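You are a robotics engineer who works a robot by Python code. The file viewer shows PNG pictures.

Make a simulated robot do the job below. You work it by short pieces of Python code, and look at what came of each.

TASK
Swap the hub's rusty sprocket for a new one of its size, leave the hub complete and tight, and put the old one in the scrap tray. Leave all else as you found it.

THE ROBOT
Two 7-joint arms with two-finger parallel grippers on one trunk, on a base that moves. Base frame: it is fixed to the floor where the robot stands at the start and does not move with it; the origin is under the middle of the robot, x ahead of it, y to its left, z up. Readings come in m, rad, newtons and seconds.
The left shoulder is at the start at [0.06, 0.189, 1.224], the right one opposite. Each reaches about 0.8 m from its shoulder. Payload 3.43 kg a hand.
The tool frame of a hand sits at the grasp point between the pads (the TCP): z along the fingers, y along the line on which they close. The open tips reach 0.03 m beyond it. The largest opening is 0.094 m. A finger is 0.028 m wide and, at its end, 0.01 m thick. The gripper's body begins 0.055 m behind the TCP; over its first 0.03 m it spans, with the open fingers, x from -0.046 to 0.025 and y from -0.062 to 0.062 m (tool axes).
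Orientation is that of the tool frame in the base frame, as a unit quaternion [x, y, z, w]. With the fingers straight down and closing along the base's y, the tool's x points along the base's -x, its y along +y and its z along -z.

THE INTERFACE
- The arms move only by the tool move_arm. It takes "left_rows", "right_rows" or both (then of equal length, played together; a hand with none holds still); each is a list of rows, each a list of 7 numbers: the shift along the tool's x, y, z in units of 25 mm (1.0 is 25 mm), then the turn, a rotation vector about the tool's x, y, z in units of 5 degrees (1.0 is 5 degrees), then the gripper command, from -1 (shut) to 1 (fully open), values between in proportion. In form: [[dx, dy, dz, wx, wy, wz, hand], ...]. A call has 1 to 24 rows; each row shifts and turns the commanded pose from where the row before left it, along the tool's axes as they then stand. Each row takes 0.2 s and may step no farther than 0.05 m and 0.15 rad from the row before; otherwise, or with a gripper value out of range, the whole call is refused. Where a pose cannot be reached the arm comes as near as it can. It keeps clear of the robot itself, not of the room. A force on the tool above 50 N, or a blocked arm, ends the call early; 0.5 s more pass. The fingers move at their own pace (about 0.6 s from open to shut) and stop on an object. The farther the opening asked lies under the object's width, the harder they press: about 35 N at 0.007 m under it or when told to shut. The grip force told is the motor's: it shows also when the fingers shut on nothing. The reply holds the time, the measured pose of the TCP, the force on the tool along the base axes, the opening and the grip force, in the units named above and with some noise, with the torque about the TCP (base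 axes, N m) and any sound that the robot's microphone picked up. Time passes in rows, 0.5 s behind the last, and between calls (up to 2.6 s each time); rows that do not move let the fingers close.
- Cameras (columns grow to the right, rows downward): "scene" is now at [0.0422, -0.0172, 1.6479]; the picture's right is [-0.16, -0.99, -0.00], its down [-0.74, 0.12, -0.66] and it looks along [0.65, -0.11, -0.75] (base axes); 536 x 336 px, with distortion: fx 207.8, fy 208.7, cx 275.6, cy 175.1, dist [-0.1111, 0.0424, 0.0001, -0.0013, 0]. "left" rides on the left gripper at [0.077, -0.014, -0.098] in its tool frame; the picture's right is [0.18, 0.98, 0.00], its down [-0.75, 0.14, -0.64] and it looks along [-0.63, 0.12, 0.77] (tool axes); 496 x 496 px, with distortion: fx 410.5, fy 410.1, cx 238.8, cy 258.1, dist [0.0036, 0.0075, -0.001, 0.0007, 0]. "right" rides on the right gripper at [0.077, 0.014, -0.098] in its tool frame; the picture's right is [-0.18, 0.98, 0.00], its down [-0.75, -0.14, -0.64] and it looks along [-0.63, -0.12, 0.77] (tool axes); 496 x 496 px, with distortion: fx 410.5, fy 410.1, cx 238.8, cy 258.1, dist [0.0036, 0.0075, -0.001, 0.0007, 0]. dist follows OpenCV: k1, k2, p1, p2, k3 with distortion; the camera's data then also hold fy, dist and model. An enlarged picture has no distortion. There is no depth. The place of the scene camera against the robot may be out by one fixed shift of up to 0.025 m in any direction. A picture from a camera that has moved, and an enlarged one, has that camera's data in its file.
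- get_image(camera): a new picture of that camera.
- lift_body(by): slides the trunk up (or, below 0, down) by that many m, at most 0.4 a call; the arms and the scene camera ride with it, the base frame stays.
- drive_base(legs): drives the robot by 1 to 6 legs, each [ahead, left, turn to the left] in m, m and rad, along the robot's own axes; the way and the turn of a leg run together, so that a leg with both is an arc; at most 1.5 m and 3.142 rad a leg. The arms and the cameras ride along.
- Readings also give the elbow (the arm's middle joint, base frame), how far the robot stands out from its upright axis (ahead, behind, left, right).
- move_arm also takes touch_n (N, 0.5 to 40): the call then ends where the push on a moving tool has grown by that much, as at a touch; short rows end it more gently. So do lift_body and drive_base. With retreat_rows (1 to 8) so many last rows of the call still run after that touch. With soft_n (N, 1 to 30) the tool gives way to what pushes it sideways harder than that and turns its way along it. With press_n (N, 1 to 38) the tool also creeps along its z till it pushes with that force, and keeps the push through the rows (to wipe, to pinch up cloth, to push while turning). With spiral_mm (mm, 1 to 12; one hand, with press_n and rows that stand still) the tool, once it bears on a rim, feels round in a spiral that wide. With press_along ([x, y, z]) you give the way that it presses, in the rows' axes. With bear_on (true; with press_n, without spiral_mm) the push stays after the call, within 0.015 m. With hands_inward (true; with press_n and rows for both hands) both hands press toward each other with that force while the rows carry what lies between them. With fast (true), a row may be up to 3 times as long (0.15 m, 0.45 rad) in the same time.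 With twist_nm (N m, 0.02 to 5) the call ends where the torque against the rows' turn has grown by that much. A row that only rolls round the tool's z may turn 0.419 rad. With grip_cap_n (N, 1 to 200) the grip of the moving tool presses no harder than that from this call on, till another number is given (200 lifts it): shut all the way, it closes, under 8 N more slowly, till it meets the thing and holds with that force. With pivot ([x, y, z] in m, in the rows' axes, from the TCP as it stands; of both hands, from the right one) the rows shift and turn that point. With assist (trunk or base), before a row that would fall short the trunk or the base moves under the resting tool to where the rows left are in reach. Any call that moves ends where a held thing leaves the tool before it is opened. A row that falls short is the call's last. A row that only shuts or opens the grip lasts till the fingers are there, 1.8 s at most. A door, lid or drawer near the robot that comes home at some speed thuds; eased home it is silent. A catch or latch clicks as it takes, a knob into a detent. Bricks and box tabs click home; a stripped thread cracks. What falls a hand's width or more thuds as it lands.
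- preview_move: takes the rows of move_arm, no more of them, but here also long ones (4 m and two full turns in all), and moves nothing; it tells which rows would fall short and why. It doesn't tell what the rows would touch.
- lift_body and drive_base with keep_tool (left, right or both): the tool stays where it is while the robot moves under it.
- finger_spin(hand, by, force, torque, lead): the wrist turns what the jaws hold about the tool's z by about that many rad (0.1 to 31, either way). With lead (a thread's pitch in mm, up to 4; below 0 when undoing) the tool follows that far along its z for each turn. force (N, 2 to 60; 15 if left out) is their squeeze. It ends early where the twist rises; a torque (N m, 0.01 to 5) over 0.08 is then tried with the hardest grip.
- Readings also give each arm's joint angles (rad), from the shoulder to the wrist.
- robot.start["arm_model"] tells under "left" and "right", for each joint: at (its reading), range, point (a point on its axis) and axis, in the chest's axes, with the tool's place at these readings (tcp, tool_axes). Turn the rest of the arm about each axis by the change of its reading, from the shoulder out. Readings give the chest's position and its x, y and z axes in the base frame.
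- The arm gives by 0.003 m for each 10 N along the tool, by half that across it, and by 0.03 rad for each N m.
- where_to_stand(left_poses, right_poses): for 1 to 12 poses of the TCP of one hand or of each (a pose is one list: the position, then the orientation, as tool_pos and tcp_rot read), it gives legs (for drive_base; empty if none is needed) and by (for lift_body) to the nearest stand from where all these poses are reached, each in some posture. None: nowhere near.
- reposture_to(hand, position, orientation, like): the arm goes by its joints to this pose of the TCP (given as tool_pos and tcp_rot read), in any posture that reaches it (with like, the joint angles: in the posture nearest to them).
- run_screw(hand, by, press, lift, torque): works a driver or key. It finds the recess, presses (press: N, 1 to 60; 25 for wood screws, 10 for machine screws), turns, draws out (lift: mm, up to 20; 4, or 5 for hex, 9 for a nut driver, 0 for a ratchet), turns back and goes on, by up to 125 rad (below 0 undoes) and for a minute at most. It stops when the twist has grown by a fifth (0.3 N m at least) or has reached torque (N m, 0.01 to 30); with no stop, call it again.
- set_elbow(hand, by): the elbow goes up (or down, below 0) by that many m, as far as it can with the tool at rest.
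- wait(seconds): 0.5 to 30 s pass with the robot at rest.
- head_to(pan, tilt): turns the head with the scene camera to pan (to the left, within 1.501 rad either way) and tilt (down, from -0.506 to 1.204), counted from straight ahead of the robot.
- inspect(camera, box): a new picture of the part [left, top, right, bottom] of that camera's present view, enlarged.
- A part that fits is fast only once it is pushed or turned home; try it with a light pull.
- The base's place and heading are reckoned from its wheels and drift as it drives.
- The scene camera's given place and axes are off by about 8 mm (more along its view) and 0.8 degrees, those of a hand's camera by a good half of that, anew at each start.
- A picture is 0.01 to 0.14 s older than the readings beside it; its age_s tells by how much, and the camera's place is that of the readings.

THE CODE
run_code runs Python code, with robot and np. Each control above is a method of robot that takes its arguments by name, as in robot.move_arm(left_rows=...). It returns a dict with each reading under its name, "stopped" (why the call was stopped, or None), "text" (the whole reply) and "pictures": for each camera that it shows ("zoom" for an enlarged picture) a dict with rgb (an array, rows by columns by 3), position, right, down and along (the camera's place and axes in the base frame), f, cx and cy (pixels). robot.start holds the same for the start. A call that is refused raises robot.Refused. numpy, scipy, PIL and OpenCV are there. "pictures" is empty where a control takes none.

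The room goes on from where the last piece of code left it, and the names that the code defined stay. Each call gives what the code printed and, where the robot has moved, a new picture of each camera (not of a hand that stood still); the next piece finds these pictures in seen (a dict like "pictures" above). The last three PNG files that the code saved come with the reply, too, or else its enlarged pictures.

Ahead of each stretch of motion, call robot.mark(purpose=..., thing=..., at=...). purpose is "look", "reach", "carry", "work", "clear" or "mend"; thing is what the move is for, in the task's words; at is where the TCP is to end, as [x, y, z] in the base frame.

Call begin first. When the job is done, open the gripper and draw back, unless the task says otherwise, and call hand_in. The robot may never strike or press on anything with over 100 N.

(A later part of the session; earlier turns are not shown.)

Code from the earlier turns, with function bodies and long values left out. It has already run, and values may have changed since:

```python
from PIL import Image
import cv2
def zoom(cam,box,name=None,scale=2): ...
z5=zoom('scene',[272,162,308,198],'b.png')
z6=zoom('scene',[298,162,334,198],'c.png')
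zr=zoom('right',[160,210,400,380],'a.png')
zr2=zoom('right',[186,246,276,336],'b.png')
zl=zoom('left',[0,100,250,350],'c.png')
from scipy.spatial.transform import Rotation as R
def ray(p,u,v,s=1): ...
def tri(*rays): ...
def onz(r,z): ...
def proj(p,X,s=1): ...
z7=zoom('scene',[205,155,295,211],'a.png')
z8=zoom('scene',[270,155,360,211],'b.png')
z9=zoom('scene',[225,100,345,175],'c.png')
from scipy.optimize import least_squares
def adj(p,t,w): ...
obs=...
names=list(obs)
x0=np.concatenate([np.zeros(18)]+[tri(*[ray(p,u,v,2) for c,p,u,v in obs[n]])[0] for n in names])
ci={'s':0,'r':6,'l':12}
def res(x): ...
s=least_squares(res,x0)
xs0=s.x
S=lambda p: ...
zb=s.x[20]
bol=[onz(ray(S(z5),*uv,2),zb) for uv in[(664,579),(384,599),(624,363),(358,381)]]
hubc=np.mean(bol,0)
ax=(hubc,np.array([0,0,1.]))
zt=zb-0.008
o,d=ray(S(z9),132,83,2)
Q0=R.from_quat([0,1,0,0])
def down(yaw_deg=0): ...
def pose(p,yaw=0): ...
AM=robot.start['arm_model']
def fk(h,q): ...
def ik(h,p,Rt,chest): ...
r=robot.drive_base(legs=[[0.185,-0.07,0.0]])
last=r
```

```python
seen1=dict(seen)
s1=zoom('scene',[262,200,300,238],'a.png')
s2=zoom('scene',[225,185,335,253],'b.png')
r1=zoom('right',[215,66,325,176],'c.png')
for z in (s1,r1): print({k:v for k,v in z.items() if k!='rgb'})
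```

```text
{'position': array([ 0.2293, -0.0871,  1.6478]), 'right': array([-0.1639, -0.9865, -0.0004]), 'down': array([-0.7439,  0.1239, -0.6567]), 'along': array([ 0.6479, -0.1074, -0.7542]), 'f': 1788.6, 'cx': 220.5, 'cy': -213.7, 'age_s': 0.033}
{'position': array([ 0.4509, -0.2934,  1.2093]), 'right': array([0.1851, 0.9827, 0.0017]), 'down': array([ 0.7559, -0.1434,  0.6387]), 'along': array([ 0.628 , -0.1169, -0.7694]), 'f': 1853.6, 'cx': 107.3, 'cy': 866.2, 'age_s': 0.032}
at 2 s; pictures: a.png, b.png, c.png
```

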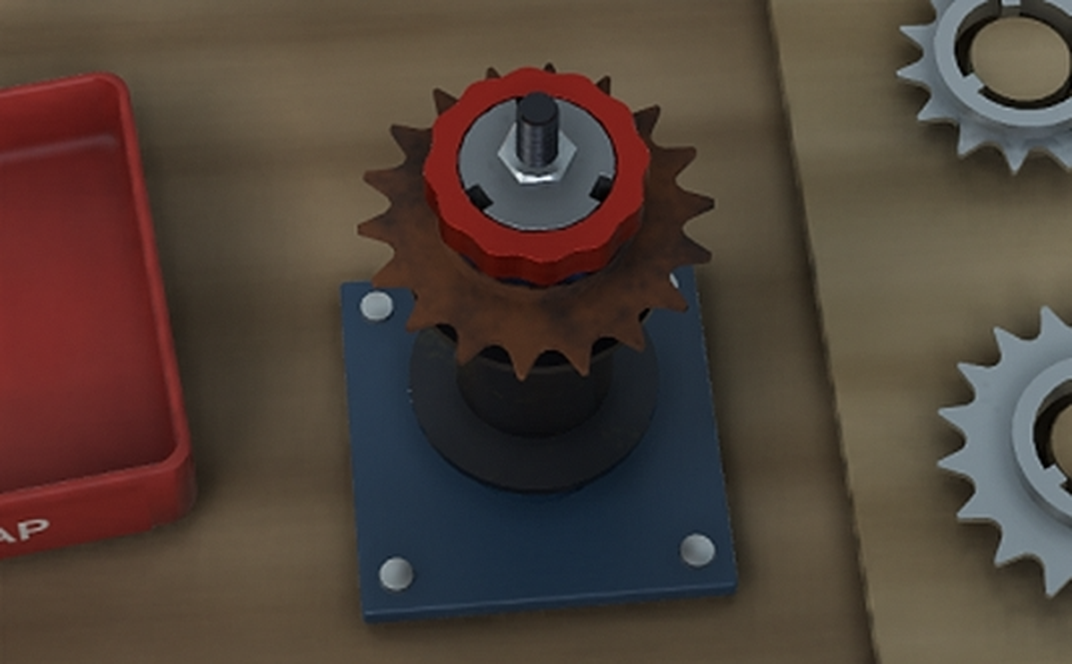

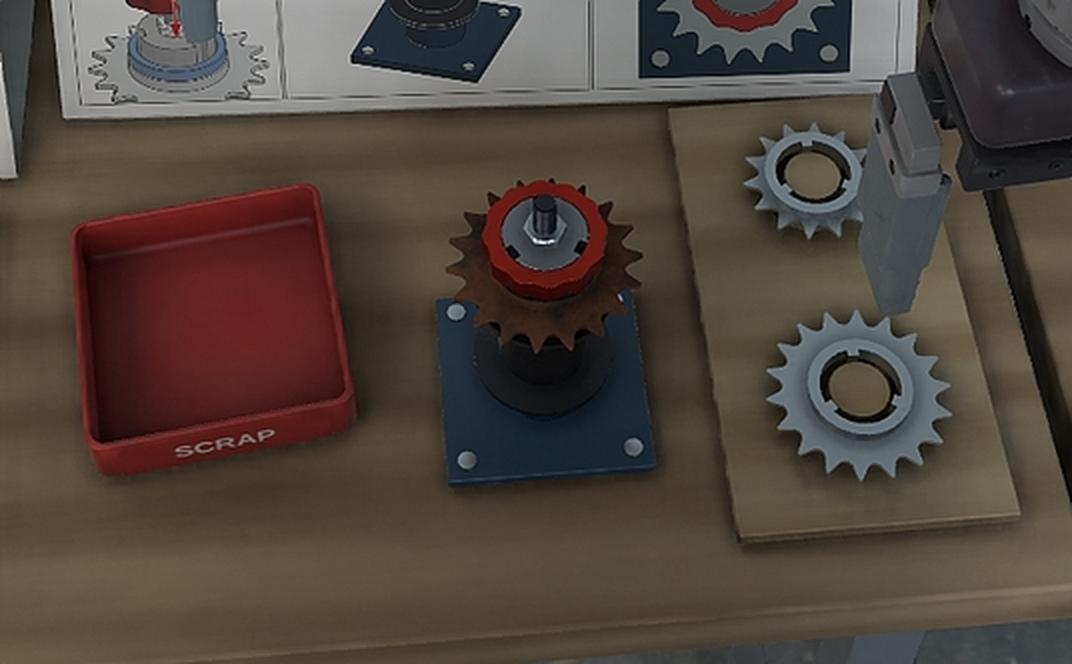

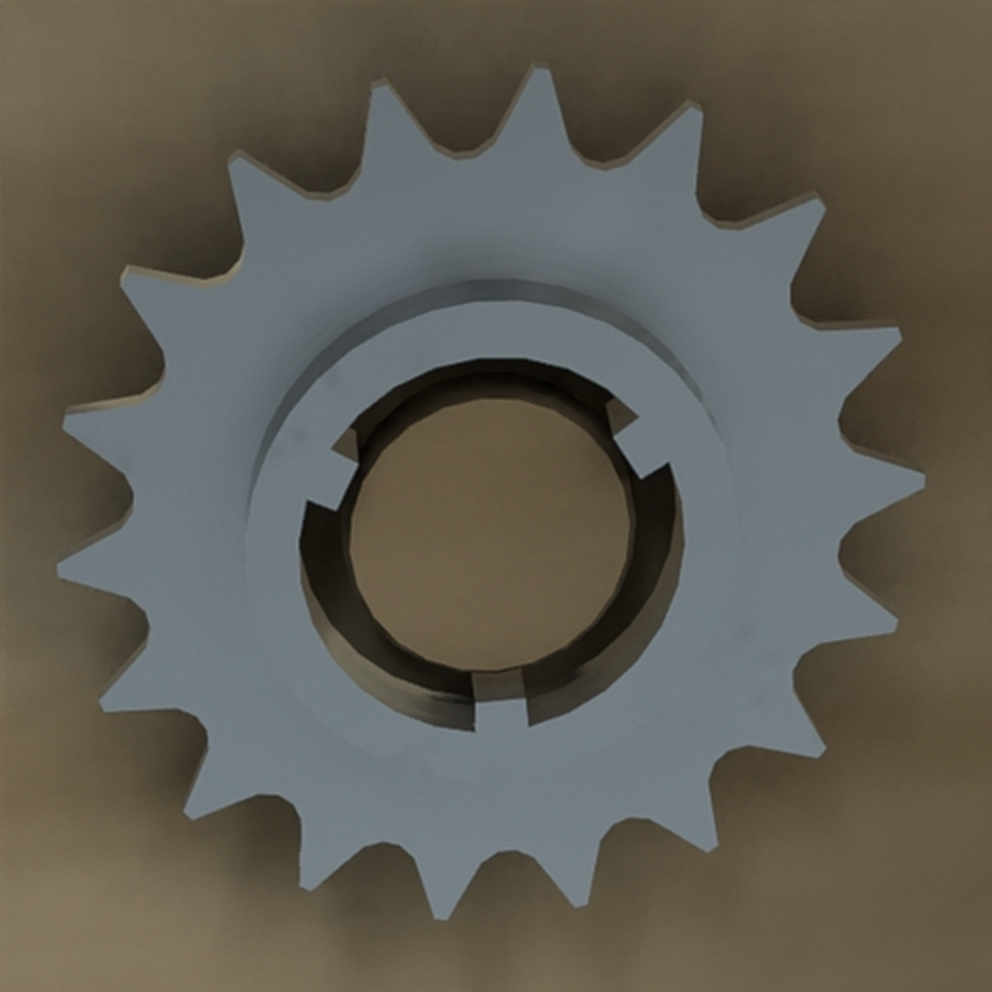

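```python
r2=zoom('right',[356,60,496,200],'a.png')
l1=zoom('left',[0,0,160,160],'b.png')
s3=zoom('scene',[296,195,334,242],'c.png')
```

```text
at 2 s; pictures: a.png, b.png, c.png
```

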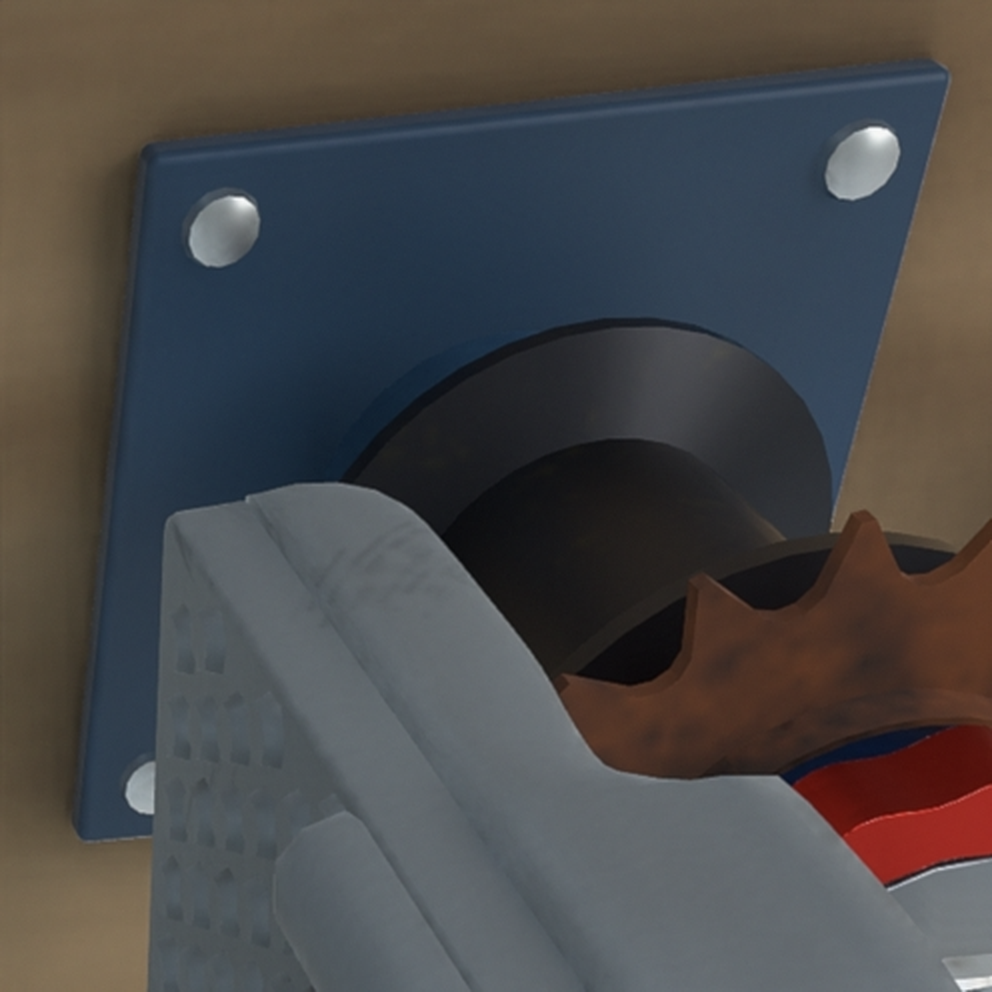

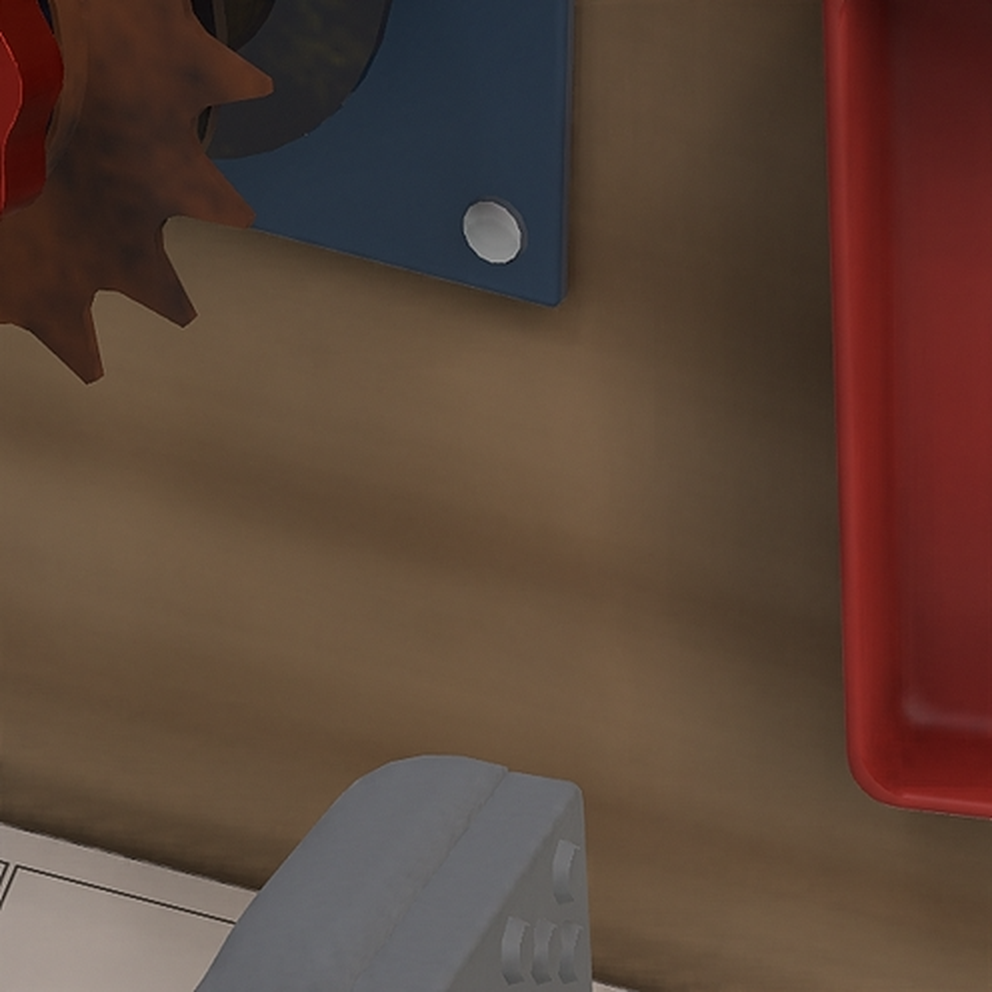

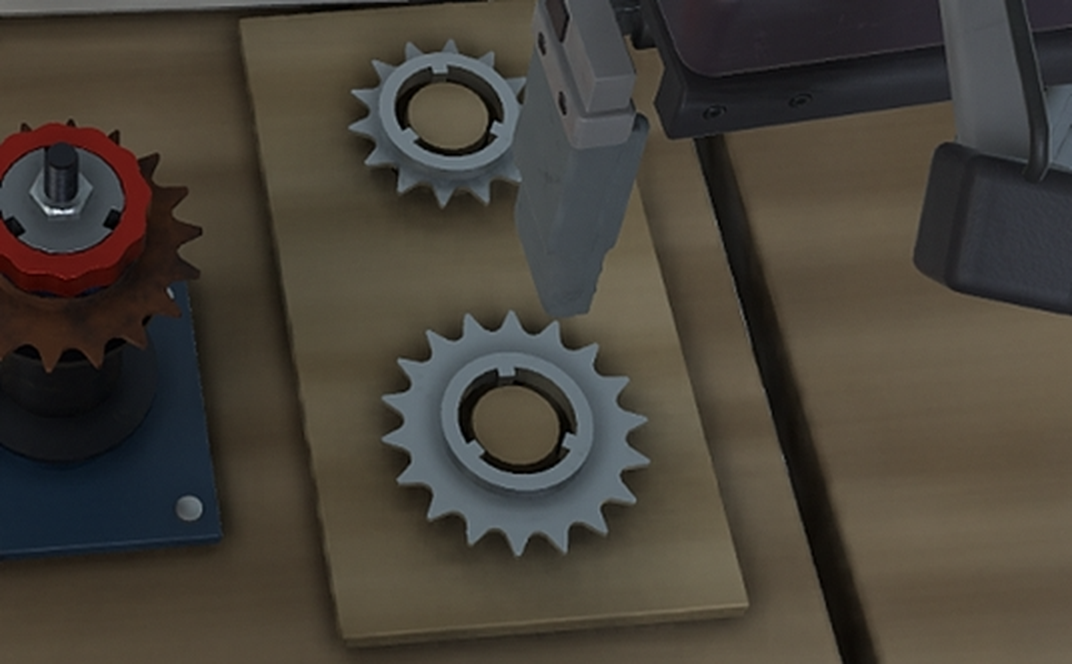

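```python
fl1=zoom('left',[0,110,160,270],'a.png')
fl2=zoom('left',[336,165,496,325],'b.png')
Image.fromarray(seen1['left']['rgb']).resize((992,992),Image.LANCZOS).save('c.png')
```

```text
at 2 s; pictures: a.png, b.png, c.png
```

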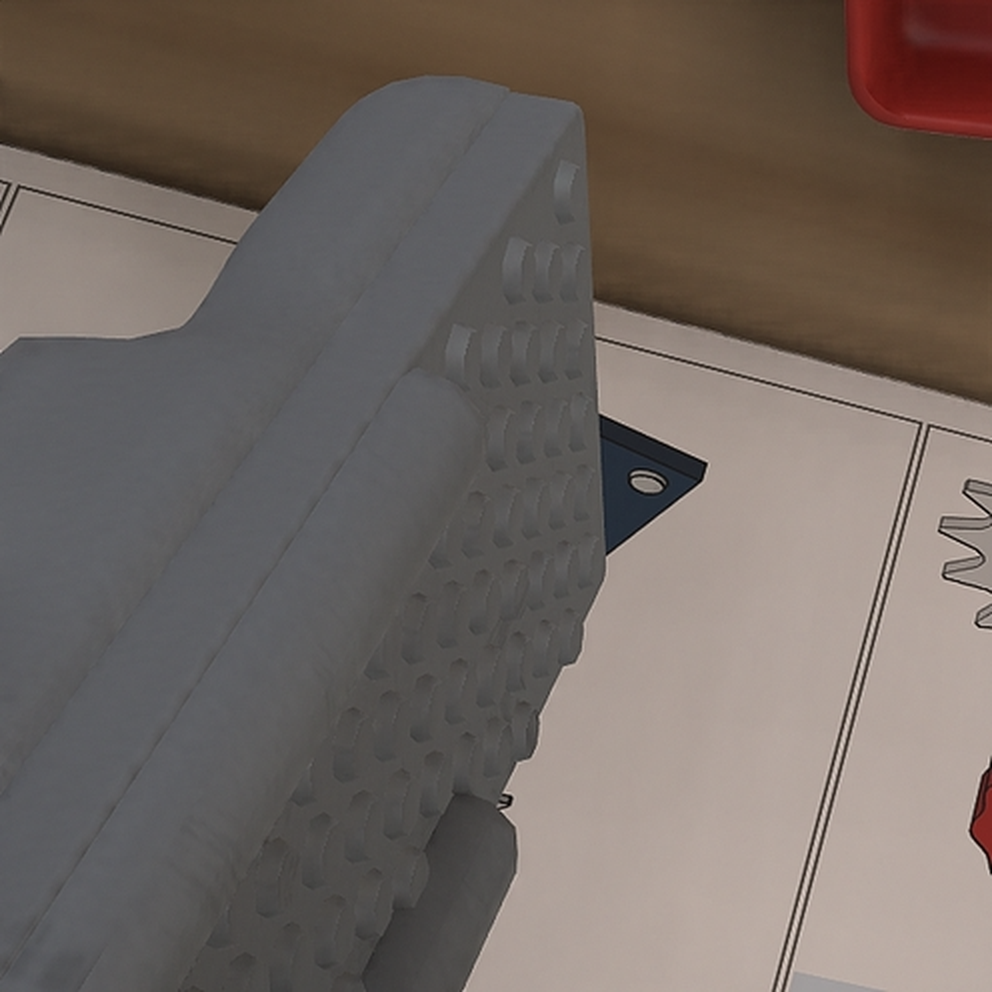

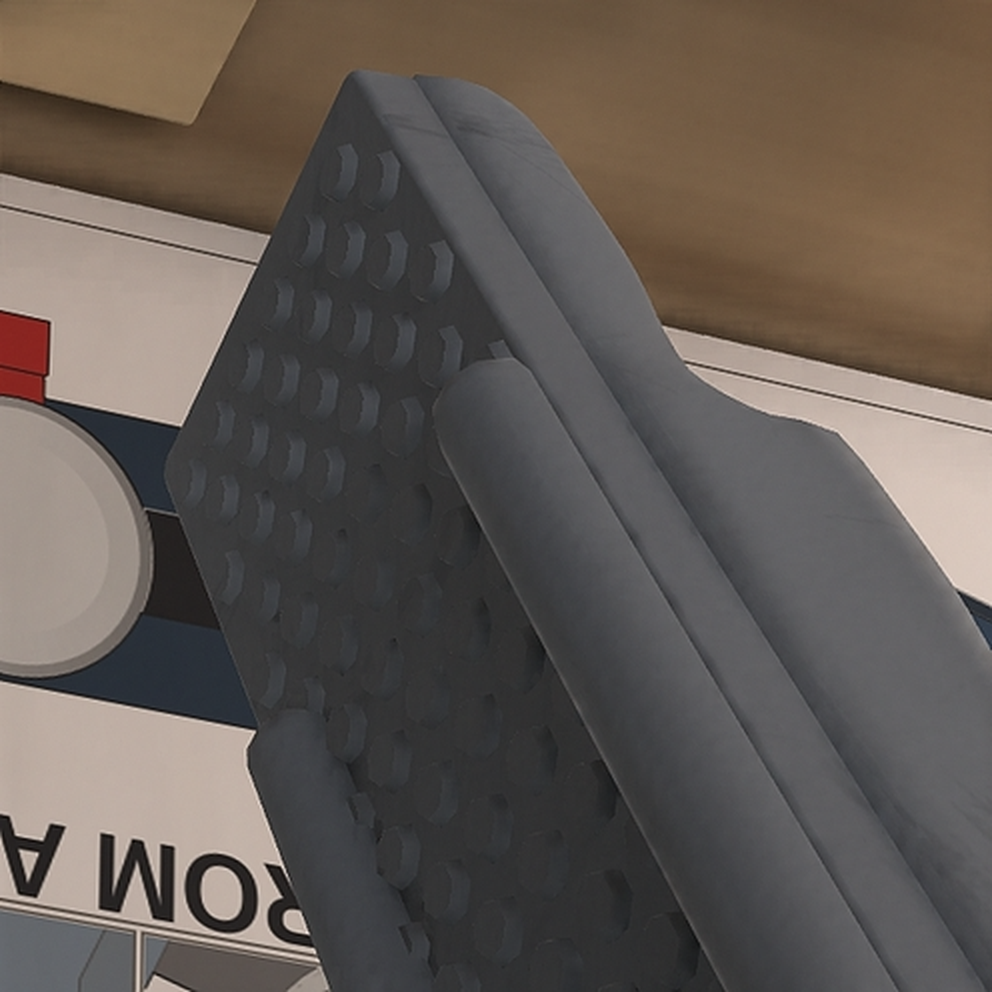

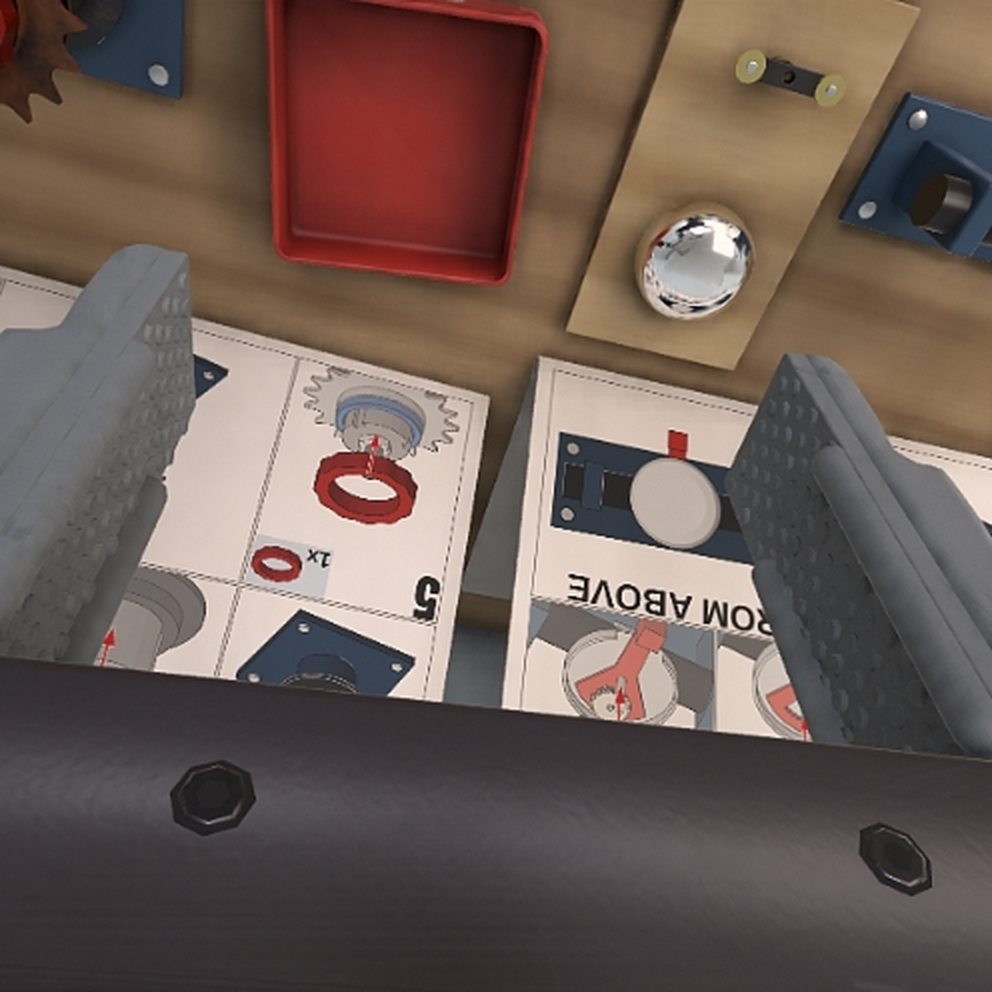

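```python
fr1=zoom('right',[0,170,160,330],'a.png')
fr2=zoom('right',[336,115,496,275],'b.png')
Image.fromarray(seen1['right']['rgb']).resize((992,992),Image.LANCZOS).save('c.png')
```

```text
at 2 s; pictures: a.png, b.png, c.png
```

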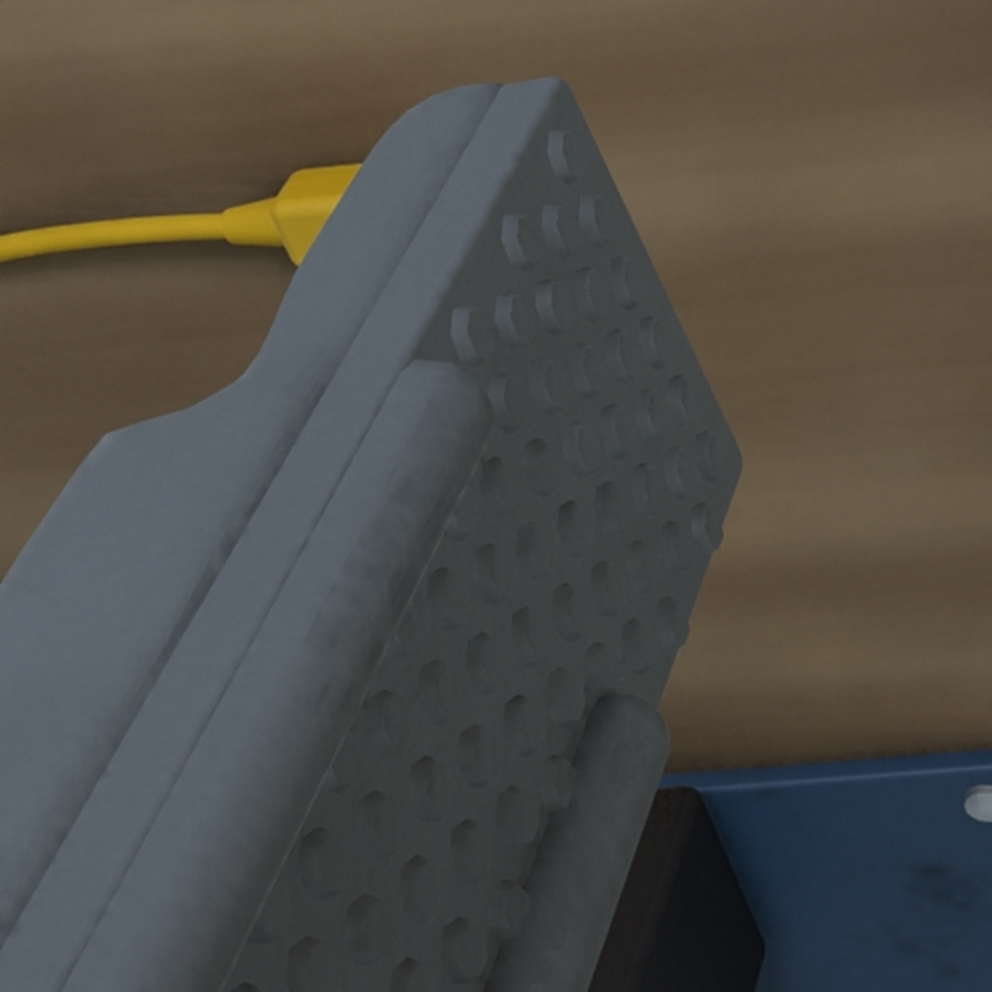

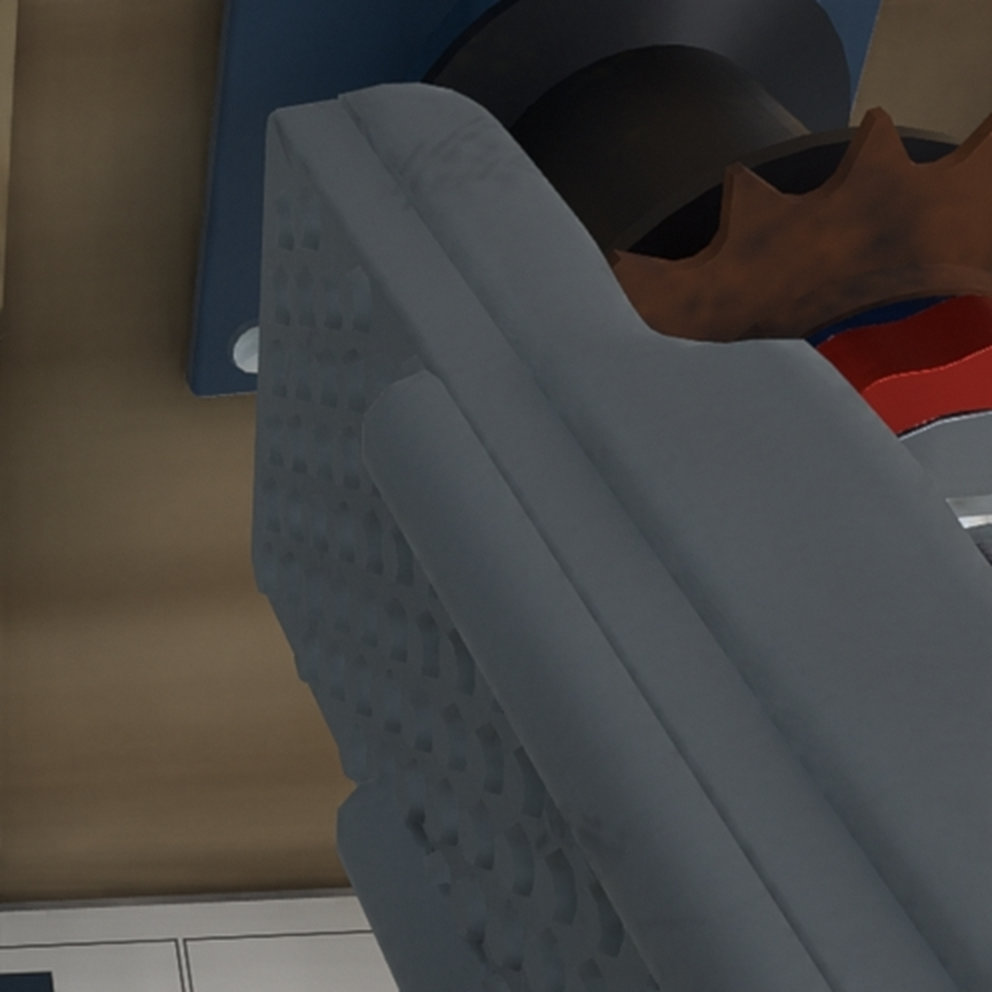

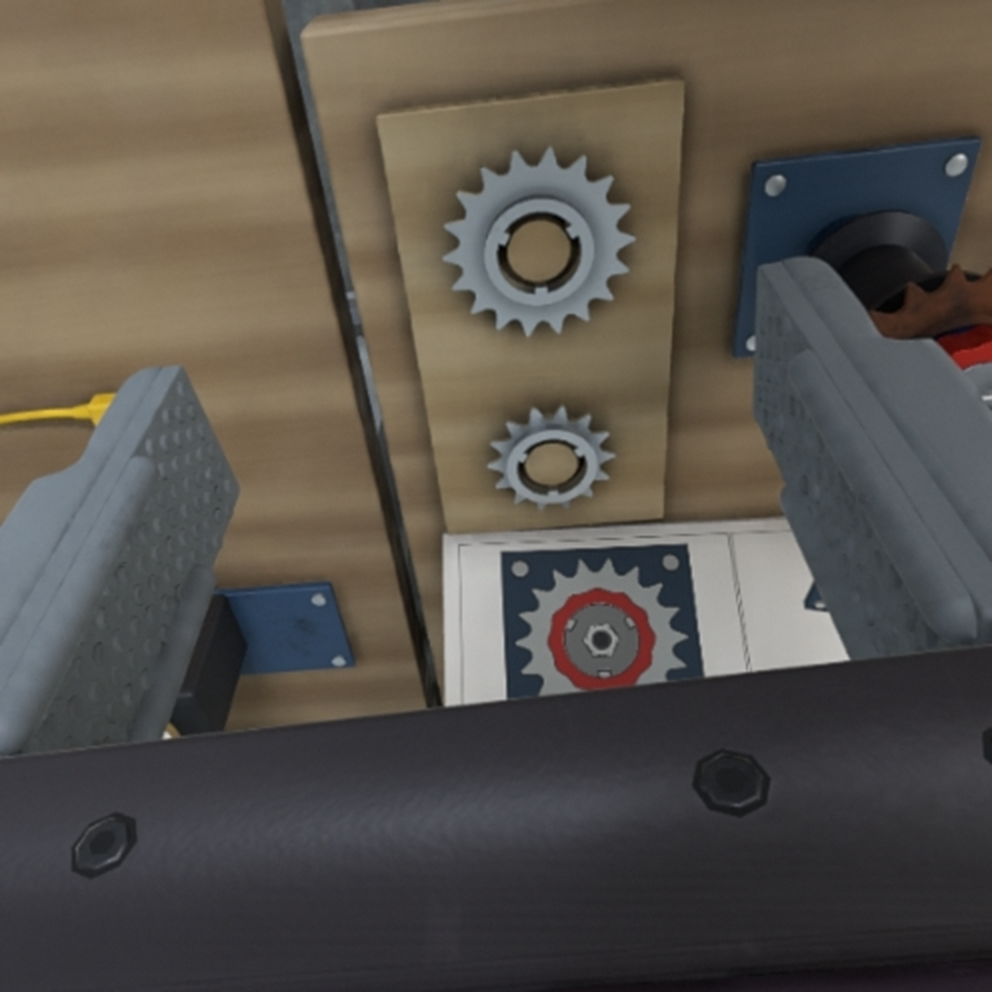

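```python
def tool(r,h): return np.array(r[h+'_tool_pos'],float),R.from_quat(r[h+'_tcp_rot'])
def intool(p,r,h):
    t,Rt=tool(r,h); q=dict(p); q['position']=Rt.inv().apply(np.array(p['position'])-t)
    for k in('right','down','along'): q[k]=Rt.inv().apply(np.array(p[k],float))
    return q
rd1=last
for h,p0,p1 in(('left',zl,fl1),('right',zr,fr1)):
    for p,rr in((p0,robot.start),(p1,rd1)):
        q=intool(p,rr,h); print(h,[q[k] for k in('position','right','down','along')])
print(repr(rd1['left_tcp_rot']),repr(rd1['left_tool_pos']))
FT={'left':[(fl1,583,104,1,-1),(fl1,606,572,-1,-1),(fl2,351,69,1,1),(fl2,163,468,-1,1)],
    'right':[(fr1,564,76,1,-1),(fr1,744,462,-1,-1),(fr2,268,110,1,1),(fr2,251,566,-1,1)]}
for h in FT:
    for p,u,v,sx,sy in FT[h]: print(h,sx,sy,onz(ray(intool(p,rd1,h),u,v,2),0.03))
```

```text
left [array([ 0.0781, -0.0136, -0.0973]), array([ 0.1832,  0.9831, -0.0011]), array([-0.7545,  0.1398, -0.6413]), array([-0.6304,  0.1183,  0.7673])]
left [array([ 0.076 , -0.0144, -0.0965]), array([0.1873, 0.9823, 0.0012]), array([-0.7535,  0.1445, -0.6414]), array([-0.6302,  0.1191,  0.7671])]
right [array([ 0.0757,  0.0136, -0.0964]), array([-0.182 ,  0.9833,  0.0009]), array([-0.7528, -0.1387, -0.6434]), array([-0.6326, -0.1178,  0.7654])]
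right [array([ 0.0763,  0.0126, -0.0978]), array([-0.1831,  0.9831, -0.0005]), array([-0.7536, -0.1406, -0.642 ]), array([-0.6313, -0.1172,  0.7666])]
[0.001, 1.0, 0.001, -0.002] [0.6253, 0.0111, 1.1741]
left 1 -1 [ 0.0167 -0.0499  0.03  ]
left -1 -1 [-0.0118 -0.0496  0.03  ]
left 1 1 [0.0181 0.0502 0.03  ]
left -1 1 [-0.0103  0.0504  0.03  ]
right 1 -1 [ 0.0149 -0.0516  0.03  ]
right -1 -1 [-0.0134 -0.0517  0.03  ]
right 1 1 [0.0147 0.0472 0.03  ]
right -1 1 [-0.0138  0.0471  0.03  ]
at 2 s; pictures: none, as the robot has not moved
```

```python
class BA:
    def __init__(s): s.v={};s.pr={};s.obs=[];s.extra=[]
    def var(s,n,val,sig=None):
        s.v[n]=np.atleast_1d(np.array(val,float))
        if sig is not None: s.pr[n]=(s.v[n].copy(),np.broadcast_to(np.array(sig,float),s.v[n].shape))
    def shot(s,n,st=0.0003,sw=0.001):
        if 'shot_'+n not in s.v: s.var('shot_'+n,np.zeros(6),[st]*3+[sw]*3)
    def cam(s,p,c,shot=None,stand=1,v=None):
        v=v or s.v; e=v['cam_'+c].copy()
        if shot: e=e+v['shot_'+shot]
        M=np.array([p['right'],p['down'],p['along']],float).T
        pos=np.array(p['position'],float)+M@e[:3]; M=M@R.from_rotvec(e[3:]).as_matrix()
        if stand==0:
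            o=v['odo'];Rz=R.from_rotvec([0,0,o[2]]).as_matrix();pos=Rz@pos+[o[0],o[1],0];M=Rz@M
        q=dict(p);q['position']=pos;q['right'],q['down'],q['along']=M.T;return q
    def add(s,name,p,c,shot,fn,uv,sig,stand=1,sc=2):
        if shot: s.shot(shot)
        s.obs=[o for o in s.obs if o[0]!=name]
        s.obs.append((name,p,c,shot,fn,np.array(uv,float).reshape(-1,2),sig,stand,sc))
    def unpack(s,x):
        v={};i=0
        for n in s.v: k=len(s.v[n]);v[n]=x[i:i+k];i+=k
        return v
    def res(s,x):
        v=s.unpack(x);out=[]
        for name,p,c,shot,fn,uv,sig,stand,sc in s.obs:
            out.append(((proj(s.cam(p,c,shot,stand,v),fn(v),sc)-uv)/sig).ravel())
        for n,(m,sg) in s.pr.items(): out.append((v[n]-m)/sg)
        for n,f in s.extra: out.append(np.atleast_1d(f(v)).ravel())
        return np.concatenate(out)
    def solve(s,show=True):
        x=np.concatenate(list(s.v.values()))
        so=least_squares(s.res,x,x_scale=1e-3,method='lm',max_nfev=8000)
        s.v=s.unpack(so.x); sd=s.unpack(np.sqrt(np.diag(np.linalg.pinv(so.jac.T@so.jac)))); s.sd=sd
        if show:
            print('cost',so.cost,len(so.fun))
            for n in s.v:
                if not n.startswith('shot_'): print(n,s.v[n],'+-',sd[n])
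            for name,p,c,shot,fn,uv,sig,stand,sc in s.obs:
                e=proj(s.cam(p,c,shot,stand),fn(s.v),sc)-uv; print(name,round(float(np.sqrt((e**2).mean())),1),end='; ')
            for n,f in s.extra: print(n,round(float(np.sqrt(np.mean(np.square(f(s.v))))),1),end='; ')
            print()
ba=BA()
ba.var('cam_s',np.zeros(6),[.014,.014,.016,.009,.009,.009])
for c in 'lr': ba.var('cam_'+c,np.zeros(6),[.0025,.0025,.004,.005,.005,.005])
ba.var('odo',[0,0,0],[.003,.003,.005])
ba.var('hub',[0.617,-0.158]); ba.var('bolt',[0.0355,0.866,-0.073])
ba.var('new',[0.58,-0.289,0.88,3.1]); ba.var('rt',0.04); ba.var('old',[0.964,3.05])
ba.var('fin',[0.0138,0.0008,0.03],[.0004,.001,.0006])
def circ(c,r,z,a): a=np.atleast_1d(a);return np.stack([c[0]+r*np.cos(a),c[1]+r*np.sin(a),np.full(len(a),z)],-1)
BI={'fl':45,'nl':135,'nr':225,'fr':315}
bolts=lambda ks:(lambda v:circ(v['hub'],v['bolt'][0]*2**.5,v['bolt'][1],np.radians([BI[k] for k in ks])+v['bolt'][2]))
newt=lambda ks:(lambda v:circ(v['new'],v['rt'][0],v['new'][2],v['new'][3]-np.radians(20)*np.array(ks)))
oldt=lambda ks:(lambda v:circ(v['hub'],v['rt'][0],v['old'][0],v['old'][1]-np.radians(20)*np.array(ks)))
ba.add('z5b',z5,'s','s0',bolts(['nr','nl','fr','fl']),[(664,578),(384,598),(624,362),(358,380)],1.5,0)
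ba.add('zrb',zr,'r','r0',bolts(['nr','nl','fr']),[(644,393),(911,372),(641,571)],1,0)
ba.add('zlb',zl,'l','l0',bolts(['nl']),[(97,179)],1,0)
ba.add('s1b',s1,'s','s1',bolts(['nr','nl','fl']),[(698,549),(396,573),(376,305)],1.5)
ba.add('r2b',r2,'r','r1',bolts(['nr','nl']),[(224,231),(863,162)],1.5)
ba.add('l1b',l1,'l','l1',bolts(['fl']),[(492,232)],1.5)
ba.add('r1n',r1,'r','r1',newt(range(18)),[(541,68),(695,108),(821,203),(900,335),(924,481),(896,626),(823,753),(713,850),(581,906),(441,919),(305,888),(188,815),(102,706),(58,570),(64,422),(124,277),(233,160),(379,85)],2)
ba.add('zr2n',zr2,'r','r0',newt(range(18)),[(511,212),(647,236),(762,297),(842,380),(874,474),(860,569),(803,652),(711,716),(595,754),(470,764),(345,743),(235,694),(152,622),(108,534),(108,438),(156,346),(246,270),(371,223)],2,0)
ba.add('s3n',s3,'s','s1',newt(range(18)),[(519,553),(471,544),(429,518),(399,482),(384,440),(384,398),(399,360),(428,332),(468,315),(512,312),(556,322),(597,346),(627,379),(646,419),(649,461),(634,500),(605,531),(565,550)],3)
ba.add('s1o',s1,'s','s1',oldt(range(18)),[(521,376),(459,360),(408,326),(374,282),(359,228),(365,175),(393,126),(436,90),(490,69),(549,65),(607,77),(657,107),(694,149),(713,202),(710,258),(685,307),(641,346),(584,372)],3)
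NOM={'l':dict(position=[0.077,-0.014,-0.098],right=[0.1835,0.983,0],down=[-0.754,0.1407,-0.6416],along=[-0.6307,0.1177,0.767]),
     'r':dict(position=[0.077,0.014,-0.098],right=[-0.1835,0.983,0],down=[-0.754,-0.1407,-0.6416],along=[-0.6307,-0.1177,0.767])}
for c in 'lr': NOM[c]['position']=[0.0767,0.0138*(1 if c=='r' else -1),-0.0976]
def nom(p,c): q=dict(p);q.update(NOM[c]);return q
def ftip(sx,sy,w): return lambda v:np.array([[sx*v['fin'][0],sy*(w/2+v['fin'][1]),v['fin'][2]]])
for h in FT:
    for i,(p,u,vv,sx,sy) in enumerate(FT[h]): ba.add(f'f{h[0]}{i}',nom(p,h[0]),h[0],None,ftip(sx,sy,0.094),[(u,vv)],4)
ba.solve()
print(proj(ba.cam(r2,'r','r1'),oldt(range(18))(ba.v),2).round())
print(proj(ba.cam(l1,'l','l1'),oldt(range(18))(ba.v),2).round())
```

```text
cost 19.560914134548145 248
cam_s [-0.0024  0.0066 -0.0179  0.0001 -0.0139  0.0013] +- [0.0025 0.0042 0.0032 0.0043 0.0028 0.0024]
cam_l [-0.0008  0.001   0.0064 -0.0036 -0.0052  0.0058] +- [0.0006 0.0007 0.0018 0.0032 0.0037 0.0019]
cam_r [ 0.0012  0.0005  0.0021 -0.0007  0.0011 -0.0013] +- [0.0004 0.0005 0.0018 0.0018 0.0025 0.0018]
odo [ 0.0004  0.0009 -0.0028] +- [0.0011 0.0012 0.0017]
hub [ 0.6235 -0.1599] +- [0.0015 0.0008]
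bolt [ 0.0359  0.8611 -0.0785] +- [0.0002 0.0027 0.003 ]
new [ 0.5879 -0.2918  0.8742  2.8883] +- [0.0014 0.0006 0.0027 0.0024]
rt [0.04] +- [0.0002]
old [0.9591 2.887 ] +- [0.0025 0.0051]
fin [0.014  0.0018 0.0299] +- [0.0002 0.0006 0.0006]
z5b 0.3; zrb 0.6; zlb 0.2; s1b 0.4; r2b 0.7; l1b 0.2; r1n 0.8; zr2n 0.8; s3n 1.1; s1o 0.9; fl0 1.5; fl1 0.8; fl2 0.6; fl3 2.0; fr0 0.9; fr1 0.2; fr2 1.2; fr3 2.0; 
[[1030.  504.]
 [1166.  541.]
 [1255.  622.]
 [1287.  736.]
 [1263.  862.]
 [1189.  986.]
 [1079. 1093.]
 [ 947. 1173.]
 [ 806. 1220.]
 [ 671. 1231.]
 [ 553. 1206.]
 [ 465. 1145.]
 [ 416. 1053.]
 [ 414.  938.]
 [ 464.  811.]
 [ 564.  688.]
 [ 705.  585.]
 [ 868.  520.]]
[[-126. -480.]
 [  27. -373.]
 [ 150. -228.]
 [ 230.  -66.]
 [ 260.   90.]
 [ 242.  223.]
 [ 182.  322.]
 [  87.  380.]
 [ -32.  392.]
 [-165.  358.]
 [-298.  280.]
 [-421.  163.]
 [-518.   17.]
 [-576. -144.]
 [-583. -301.]
 [-533. -431.]
 [-430. -512.]
 [-287. -530.]]
at 2 s; pictures: none, as the robot has not moved
```

```python
ba.add('r2o',r2,'r','r1',oldt([15,16,17]),[(566,683),(707,580),(869,517)],3)
ba.add('l1o',l1,'l','l1',oldt([4,5,6,7]),[(265,87),(247,221),(186,321),(90,379)],3)
ba.solve()
# rectified top view of the hub from the scene camera
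def topview(p,c,z,half=0.045,px=900,name=None):
    # image up = +x, image left = +y
    g=(np.arange(px)+0.5)/px*2*half-half
    Y,X=np.meshgrid(-g,-g); P=np.stack([c[0]+X,c[1]+Y,np.full_like(X,z)],-1).reshape(-1,3)
    uv=proj(p,P).reshape(px,px,2).astype(np.float32)
    im=cv2.remap(np.ascontiguousarray(p['rgb']),uv[...,0],uv[...,1],cv2.INTER_CUBIC)
    if name: Image.fromarray(im).save(name)
    return im
hub=ba.v['hub']; ax=(np.array([*hub,0]),np.array([0,0,1.]))
for n,uv in [('axle top',(529,105)),('body top',(526,171))]: print(n,tri(ray(ba.cam(z5,'s','s0',0),*uv,2),ax))
for n,uv in [('axle top',(538,108)),('body top',(537.5,163))]: print(n,tri(ray(ba.cam(s1,'s','s1'),*uv,2),ax))
cn=ba.v['new'][:2]
A=ba.cam(r1,'r','r1');B=ba.cam(zr2,'r','r0',0)
for a,b in [((475,702),(484,643)),((525,699),(528,639)),((358,463),(365,486)),((336,511),(349,518)),((614,436),(590,471)),((643,479),(619,497)),((474,731),(484,661)),((528,726),(531,658))]:
    P,e=tri(ray(A,*a,2),ray(B,*b,2)); d=P[:2]-cn; print(P,e,np.hypot(*d),np.degrees(np.arctan2(d[1],d[0])))
print('peg',tri(ray(A,490,534,2),ray(B,489,521,2)))

def rows_to(p0,R0,pts,g0=None):
    # pts: list of (pos,Rot,grip)
    rows=[];p=np.array(p0,float);Rc=R0
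    for q,Rq,g in pts:
        d=Rc.inv().apply(np.array(q)-p)/0.025; w=np.degrees((Rc.inv()*Rq).as_rotvec())/5
        rows.append([*map(float,d),*map(float,w),float(g)]);p=np.array(q,float);Rc=Rq
    return rows
G=lambda w: float(np.clip(2*w/0.094-1,-1,1))
def path(p0,R0,way,R1,n,g0,g1=None,rnd=0.03,gspan=(0,1)):
    # smooth path through rounded corners, eased at both ends
    P=[np.array(p0,float)]+[np.array(w,float) for w in way];D=[P[0]]
    for i in range(1,len(P)-1):
        a=P[i-1]-P[i];b=P[i+1]-P[i];ra=min(rnd,np.linalg.norm(a)/2);rb=min(rnd,np.linalg.norm(b)/2)
        A=P[i]+a/np.linalg.norm(a)*ra;B=P[i]+b/np.linalg.norm(b)*rb
        D+=[(1-t)**2*A+2*t*(1-t)*P[i]+t*t*B for t in np.linspace(0,1,12)]
    D=np.array(D+[P[-1]]);L=np.r_[0,np.cumsum(np.linalg.norm(np.diff(D,axis=0),axis=1))]
    w=(R0.inv()*R1).as_rotvec();g1=g0 if g1 is None else g1;out=[]
    for k in range(1,n+1):
        t=k/n;e=0.35*t+0.65*(3*t*t-2*t**3)
        ge=np.clip((t-gspan[0])/(gspan[1]-gspan[0]),0,1)
        out.append((np.array([np.interp(e*L[-1],L,D[:,j]) for j in range(3)]),R0*R.from_rotvec(w*e),g0+(g1-g0)*ge))
    return out
def show(r,h):
    p,Rt=tool(r,h); w=(Rt*Q0.inv()).as_euler('xyz',degrees=True)
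    print(h,'t',r['clock'],'p',p,'rpy',w.round(2),'F',r[h+'_force'],'T',r[h+'_torque'],'w',r[h+'_gripper_width'],'gf',r[h+'_gripper_force'],'stopped',r['stopped'])
    ex=[l for l in r['text'].split('\n') if not l.startswith(('clock','left_','right_','trunk travel','robot x','stands','chest','head pan'))]
    if ex: print('   ',ex)
p,Rt=tool(last,'left')
rows=rows_to(p,Rt,path(p,Rt,[[hub[0],hub[1],1.09],[hub[0],hub[1],1.05]],down(0),10,1,G(0.07),rnd=0.05))
print(robot.preview_move(left_rows=rows)['text'])
```

```text
cost 21.14707898479071 262
cam_s [-0.003   0.0085 -0.0187  0.0018 -0.0139  0.0008] +- [0.0023 0.0025 0.0027 0.0029 0.0027 0.0023]
cam_l [-0.0012  0.0011  0.0063 -0.0032 -0.0031  0.0063] +- [0.0004 0.0006 0.0018 0.0021 0.0027 0.0017]
cam_r [ 0.0009  0.0006  0.002   0.0003  0.0027 -0.0011] +- [0.0004 0.0005 0.0018 0.0017 0.0021 0.0017]
odo [ 0.0002  0.0011 -0.0031] +- [0.0009 0.0011 0.0017]
hub [ 0.6232 -0.1593] +- [0.0012 0.0005]
bolt [ 0.036   0.8609 -0.0783] +- [0.0001 0.0023 0.003 ]
new [ 0.5878 -0.2914  0.8737  2.8888] +- [0.0011 0.0005 0.0023 0.0023]
rt [0.04] +- [0.0001]
old [0.9586 2.8866] +- [0.002  0.0035]
fin [0.014  0.0019 0.0299] +- [0.0002 0.0006 0.0006]
z5b 0.3; zrb 0.6; zlb 0.3; s1b 0.4; r2b 0.5; l1b 0.7; r1n 0.8; zr2n 0.8; s3n 1.1; s1o 1.0; fl0 1.7; fl1 0.7; fl2 0.6; fl3 1.8; fr0 0.9; fr1 0.3; fr2 1.3; fr3 2.0; r2o 1.0; l1o 0.8; 
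axle top (array([ 0.6232, -0.1593,  1.0028]), [0.0, 0.0])
body top (array([ 0.6232, -0.1594,  0.9799]), [0.0001, 0.0001])
axle top (array([ 0.6232, -0.1593,  1.0025]), [0.0, 0.0])
body top (array([ 0.6232, -0.1593,  0.9804]), [0.0001, 0.0001])
[ 0.602  -0.2948  0.8797] [0.0001, 0.0001] 0.014597130657553995 -13.369254978541726
[ 0.6027 -0.2902  0.8792] [0.0001, 0.0001] 0.01500414335932956 4.655126704124146
[ 0.5778 -0.3021  0.8792] [0.0, 0.0] 0.014641403157124986 -133.09457655132758
[ 0.5817 -0.3047  0.8794] [0.0, 0.0] 0.014610461595949037 -114.66463336272255
[ 0.5794 -0.2792  0.8797] [0.0, 0.0] 0.014815489873636045 124.50708098033293
[ 0.5839 -0.277   0.8793] [0.0001, 0.0001] 0.014874251816885094 105.16245601498562
[ 0.6049 -0.2953  0.8795] [0.0001, 0.0001] 0.01755010465638531 -12.889944559853417
[ 0.6052 -0.2903  0.8796] [0.0, 0.0] 0.017502864441097284 3.5994244636472703
peg (array([ 0.5875, -0.2913,  0.8766]), [0.0, 0.0])
every row is in reach
at 2 s; pictures: scene
```

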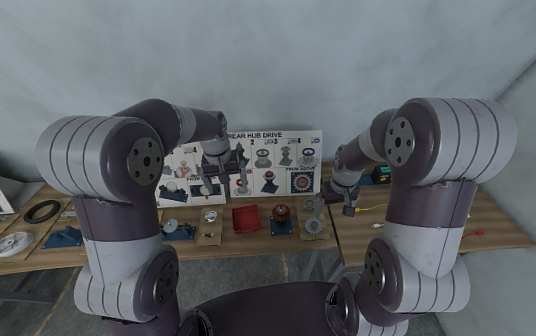

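```python
im=topview(ba.cam(s1,'s','s1'),hub,0.9803,half=0.03,name='a.png')
def radial(im,half,mask,r0,r1,n=360):
    px=im.shape[0];out=[]
    for a in np.radians(np.arange(n)*360/n):
        rr=np.linspace(r0,r1,200);u=(half-rr*np.sin(a))/(2*half)*px;v=(half-rr*np.cos(a))/(2*half)*px
        m=mask[np.clip(v.astype(int),0,px-1),np.clip(u.astype(int),0,px-1)]
        out.append((rr[m].min(),rr[m].max()) if m.any() else (np.nan,np.nan))
    return np.array(out)
f=im.astype(float);red=(f[...,0]>3*f[...,1])&(f[...,0]>70)
rr=radial(im,0.03,red,0.012,0.029)
a=np.radians(np.arange(360));sel=np.cos(a)>0.1
Am=np.stack([np.ones(360),np.cos(a),np.sin(a),np.cos(12*a),np.sin(12*a)],1)
c=np.linalg.lstsq(Am[sel],rr[sel,1],rcond=None)[0];print(c,np.degrees(np.arctan2(c[4],c[3]))/12,rr[sel,1].max(),rr[sel,1].min(),np.nanmean(rr[:,0]))
```

```text
[ 0.0236  0.0004  0.      0.0004 -0.0005] -4.3945831605839265 0.024728643216080405 0.02293467336683417 0.017819723618090456
at 2 s; pictures: a.png
```

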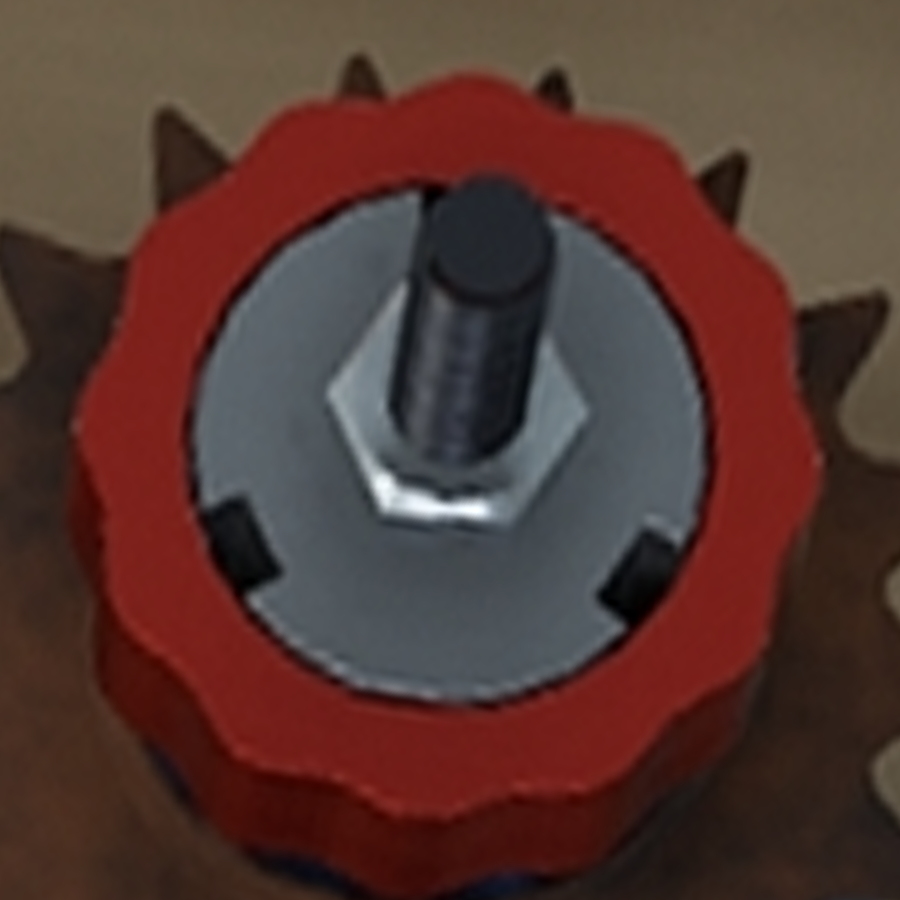

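```python
CMD={'left':[np.array([0.6255,0.0113,1.174]),down(-0.1)],'right':[np.array([0.5265,-0.3063,1.1115]),down(-0.1)]}
GR={'left':1.,'right':1.}
LOG=[]
def log(r):
    global last
    last=r; LOG.append((r,{h:(CMD[h][0].copy(),CMD[h][1]) for h in CMD}))
def dev(r,h):
    p,Rt=tool(r,h); print('   dev',h,'mm',((p-CMD[h][0])*1000).round(1),'deg',np.degrees((Rt*CMD[h][1].inv()).as_rotvec()).round(2))
def go(left=None,right=None,**kw):
    a={}
    for h,pts in(('left',left),('right',right)):
        if pts is not None: a[h+'_rows']=rows_to(*CMD[h],pts)
    r=robot.move_arm(**a,**kw)
    for h,pts in(('left',left),('right',right)):
        if pts is not None: CMD[h]=[np.array(pts[-1][0],float),pts[-1][1]];GR[h]=pts[-1][2];show(r,h);dev(r,h)
    log(r);return r
def P(h,way,R1=None,n=8,g=None,**kw):
    return path(*CMD[h],way,CMD[h][1] if R1 is None else R1,n,GR[h],g,**kw)
robot.mark(purpose='reach',thing="hub's lock ring",at=[hub[0],hub[1],1.045])
r=go(left=P('left',[[hub[0],hub[1],1.09],[hub[0],hub[1],1.045]],down(-49.5),10,G(0.066),rnd=0.05),
     right=P('right',[[0.515,-0.375,1.11]],down(0),10))
rd2=r
l2=zoom('left',[130,40,360,270],'a.png')
```

```text
left t 5.3 p [ 0.6205 -0.159   1.0463] rpy [ -0.15   0.06 -49.29] F [0.2, 1.2, -0.2] T [0.02, 0.01, -0.01] w 0.0661 gf 0.1 stopped None
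    ["left joints allow a turn about the tool's z of: [2.793, -3.142]", "right joints allow a turn about the tool's z of: [3.316, -2.618]"]
   dev left mm [-2.7  0.3  1.3] deg [-0.06  0.15  0.21]
right t 5.3 p [ 0.5125 -0.3735  1.1124] rpy [ 0.11  0.11 -0.23] F [-0.4, -0.1, -0.1] T [-0.02, -0.01, 0.02] w 0.0941 gf 0.0 stopped None
    ["left joints allow a turn about the tool's z of: [2.793, -3.142]", "right joints allow a turn about the tool's z of: [3.316, -2.618]"]
   dev right mm [-2.5  1.5  2.4] deg [ 0.11  0.11 -0.23]
at 5 s; pictures: scene, right, left, a.png
```

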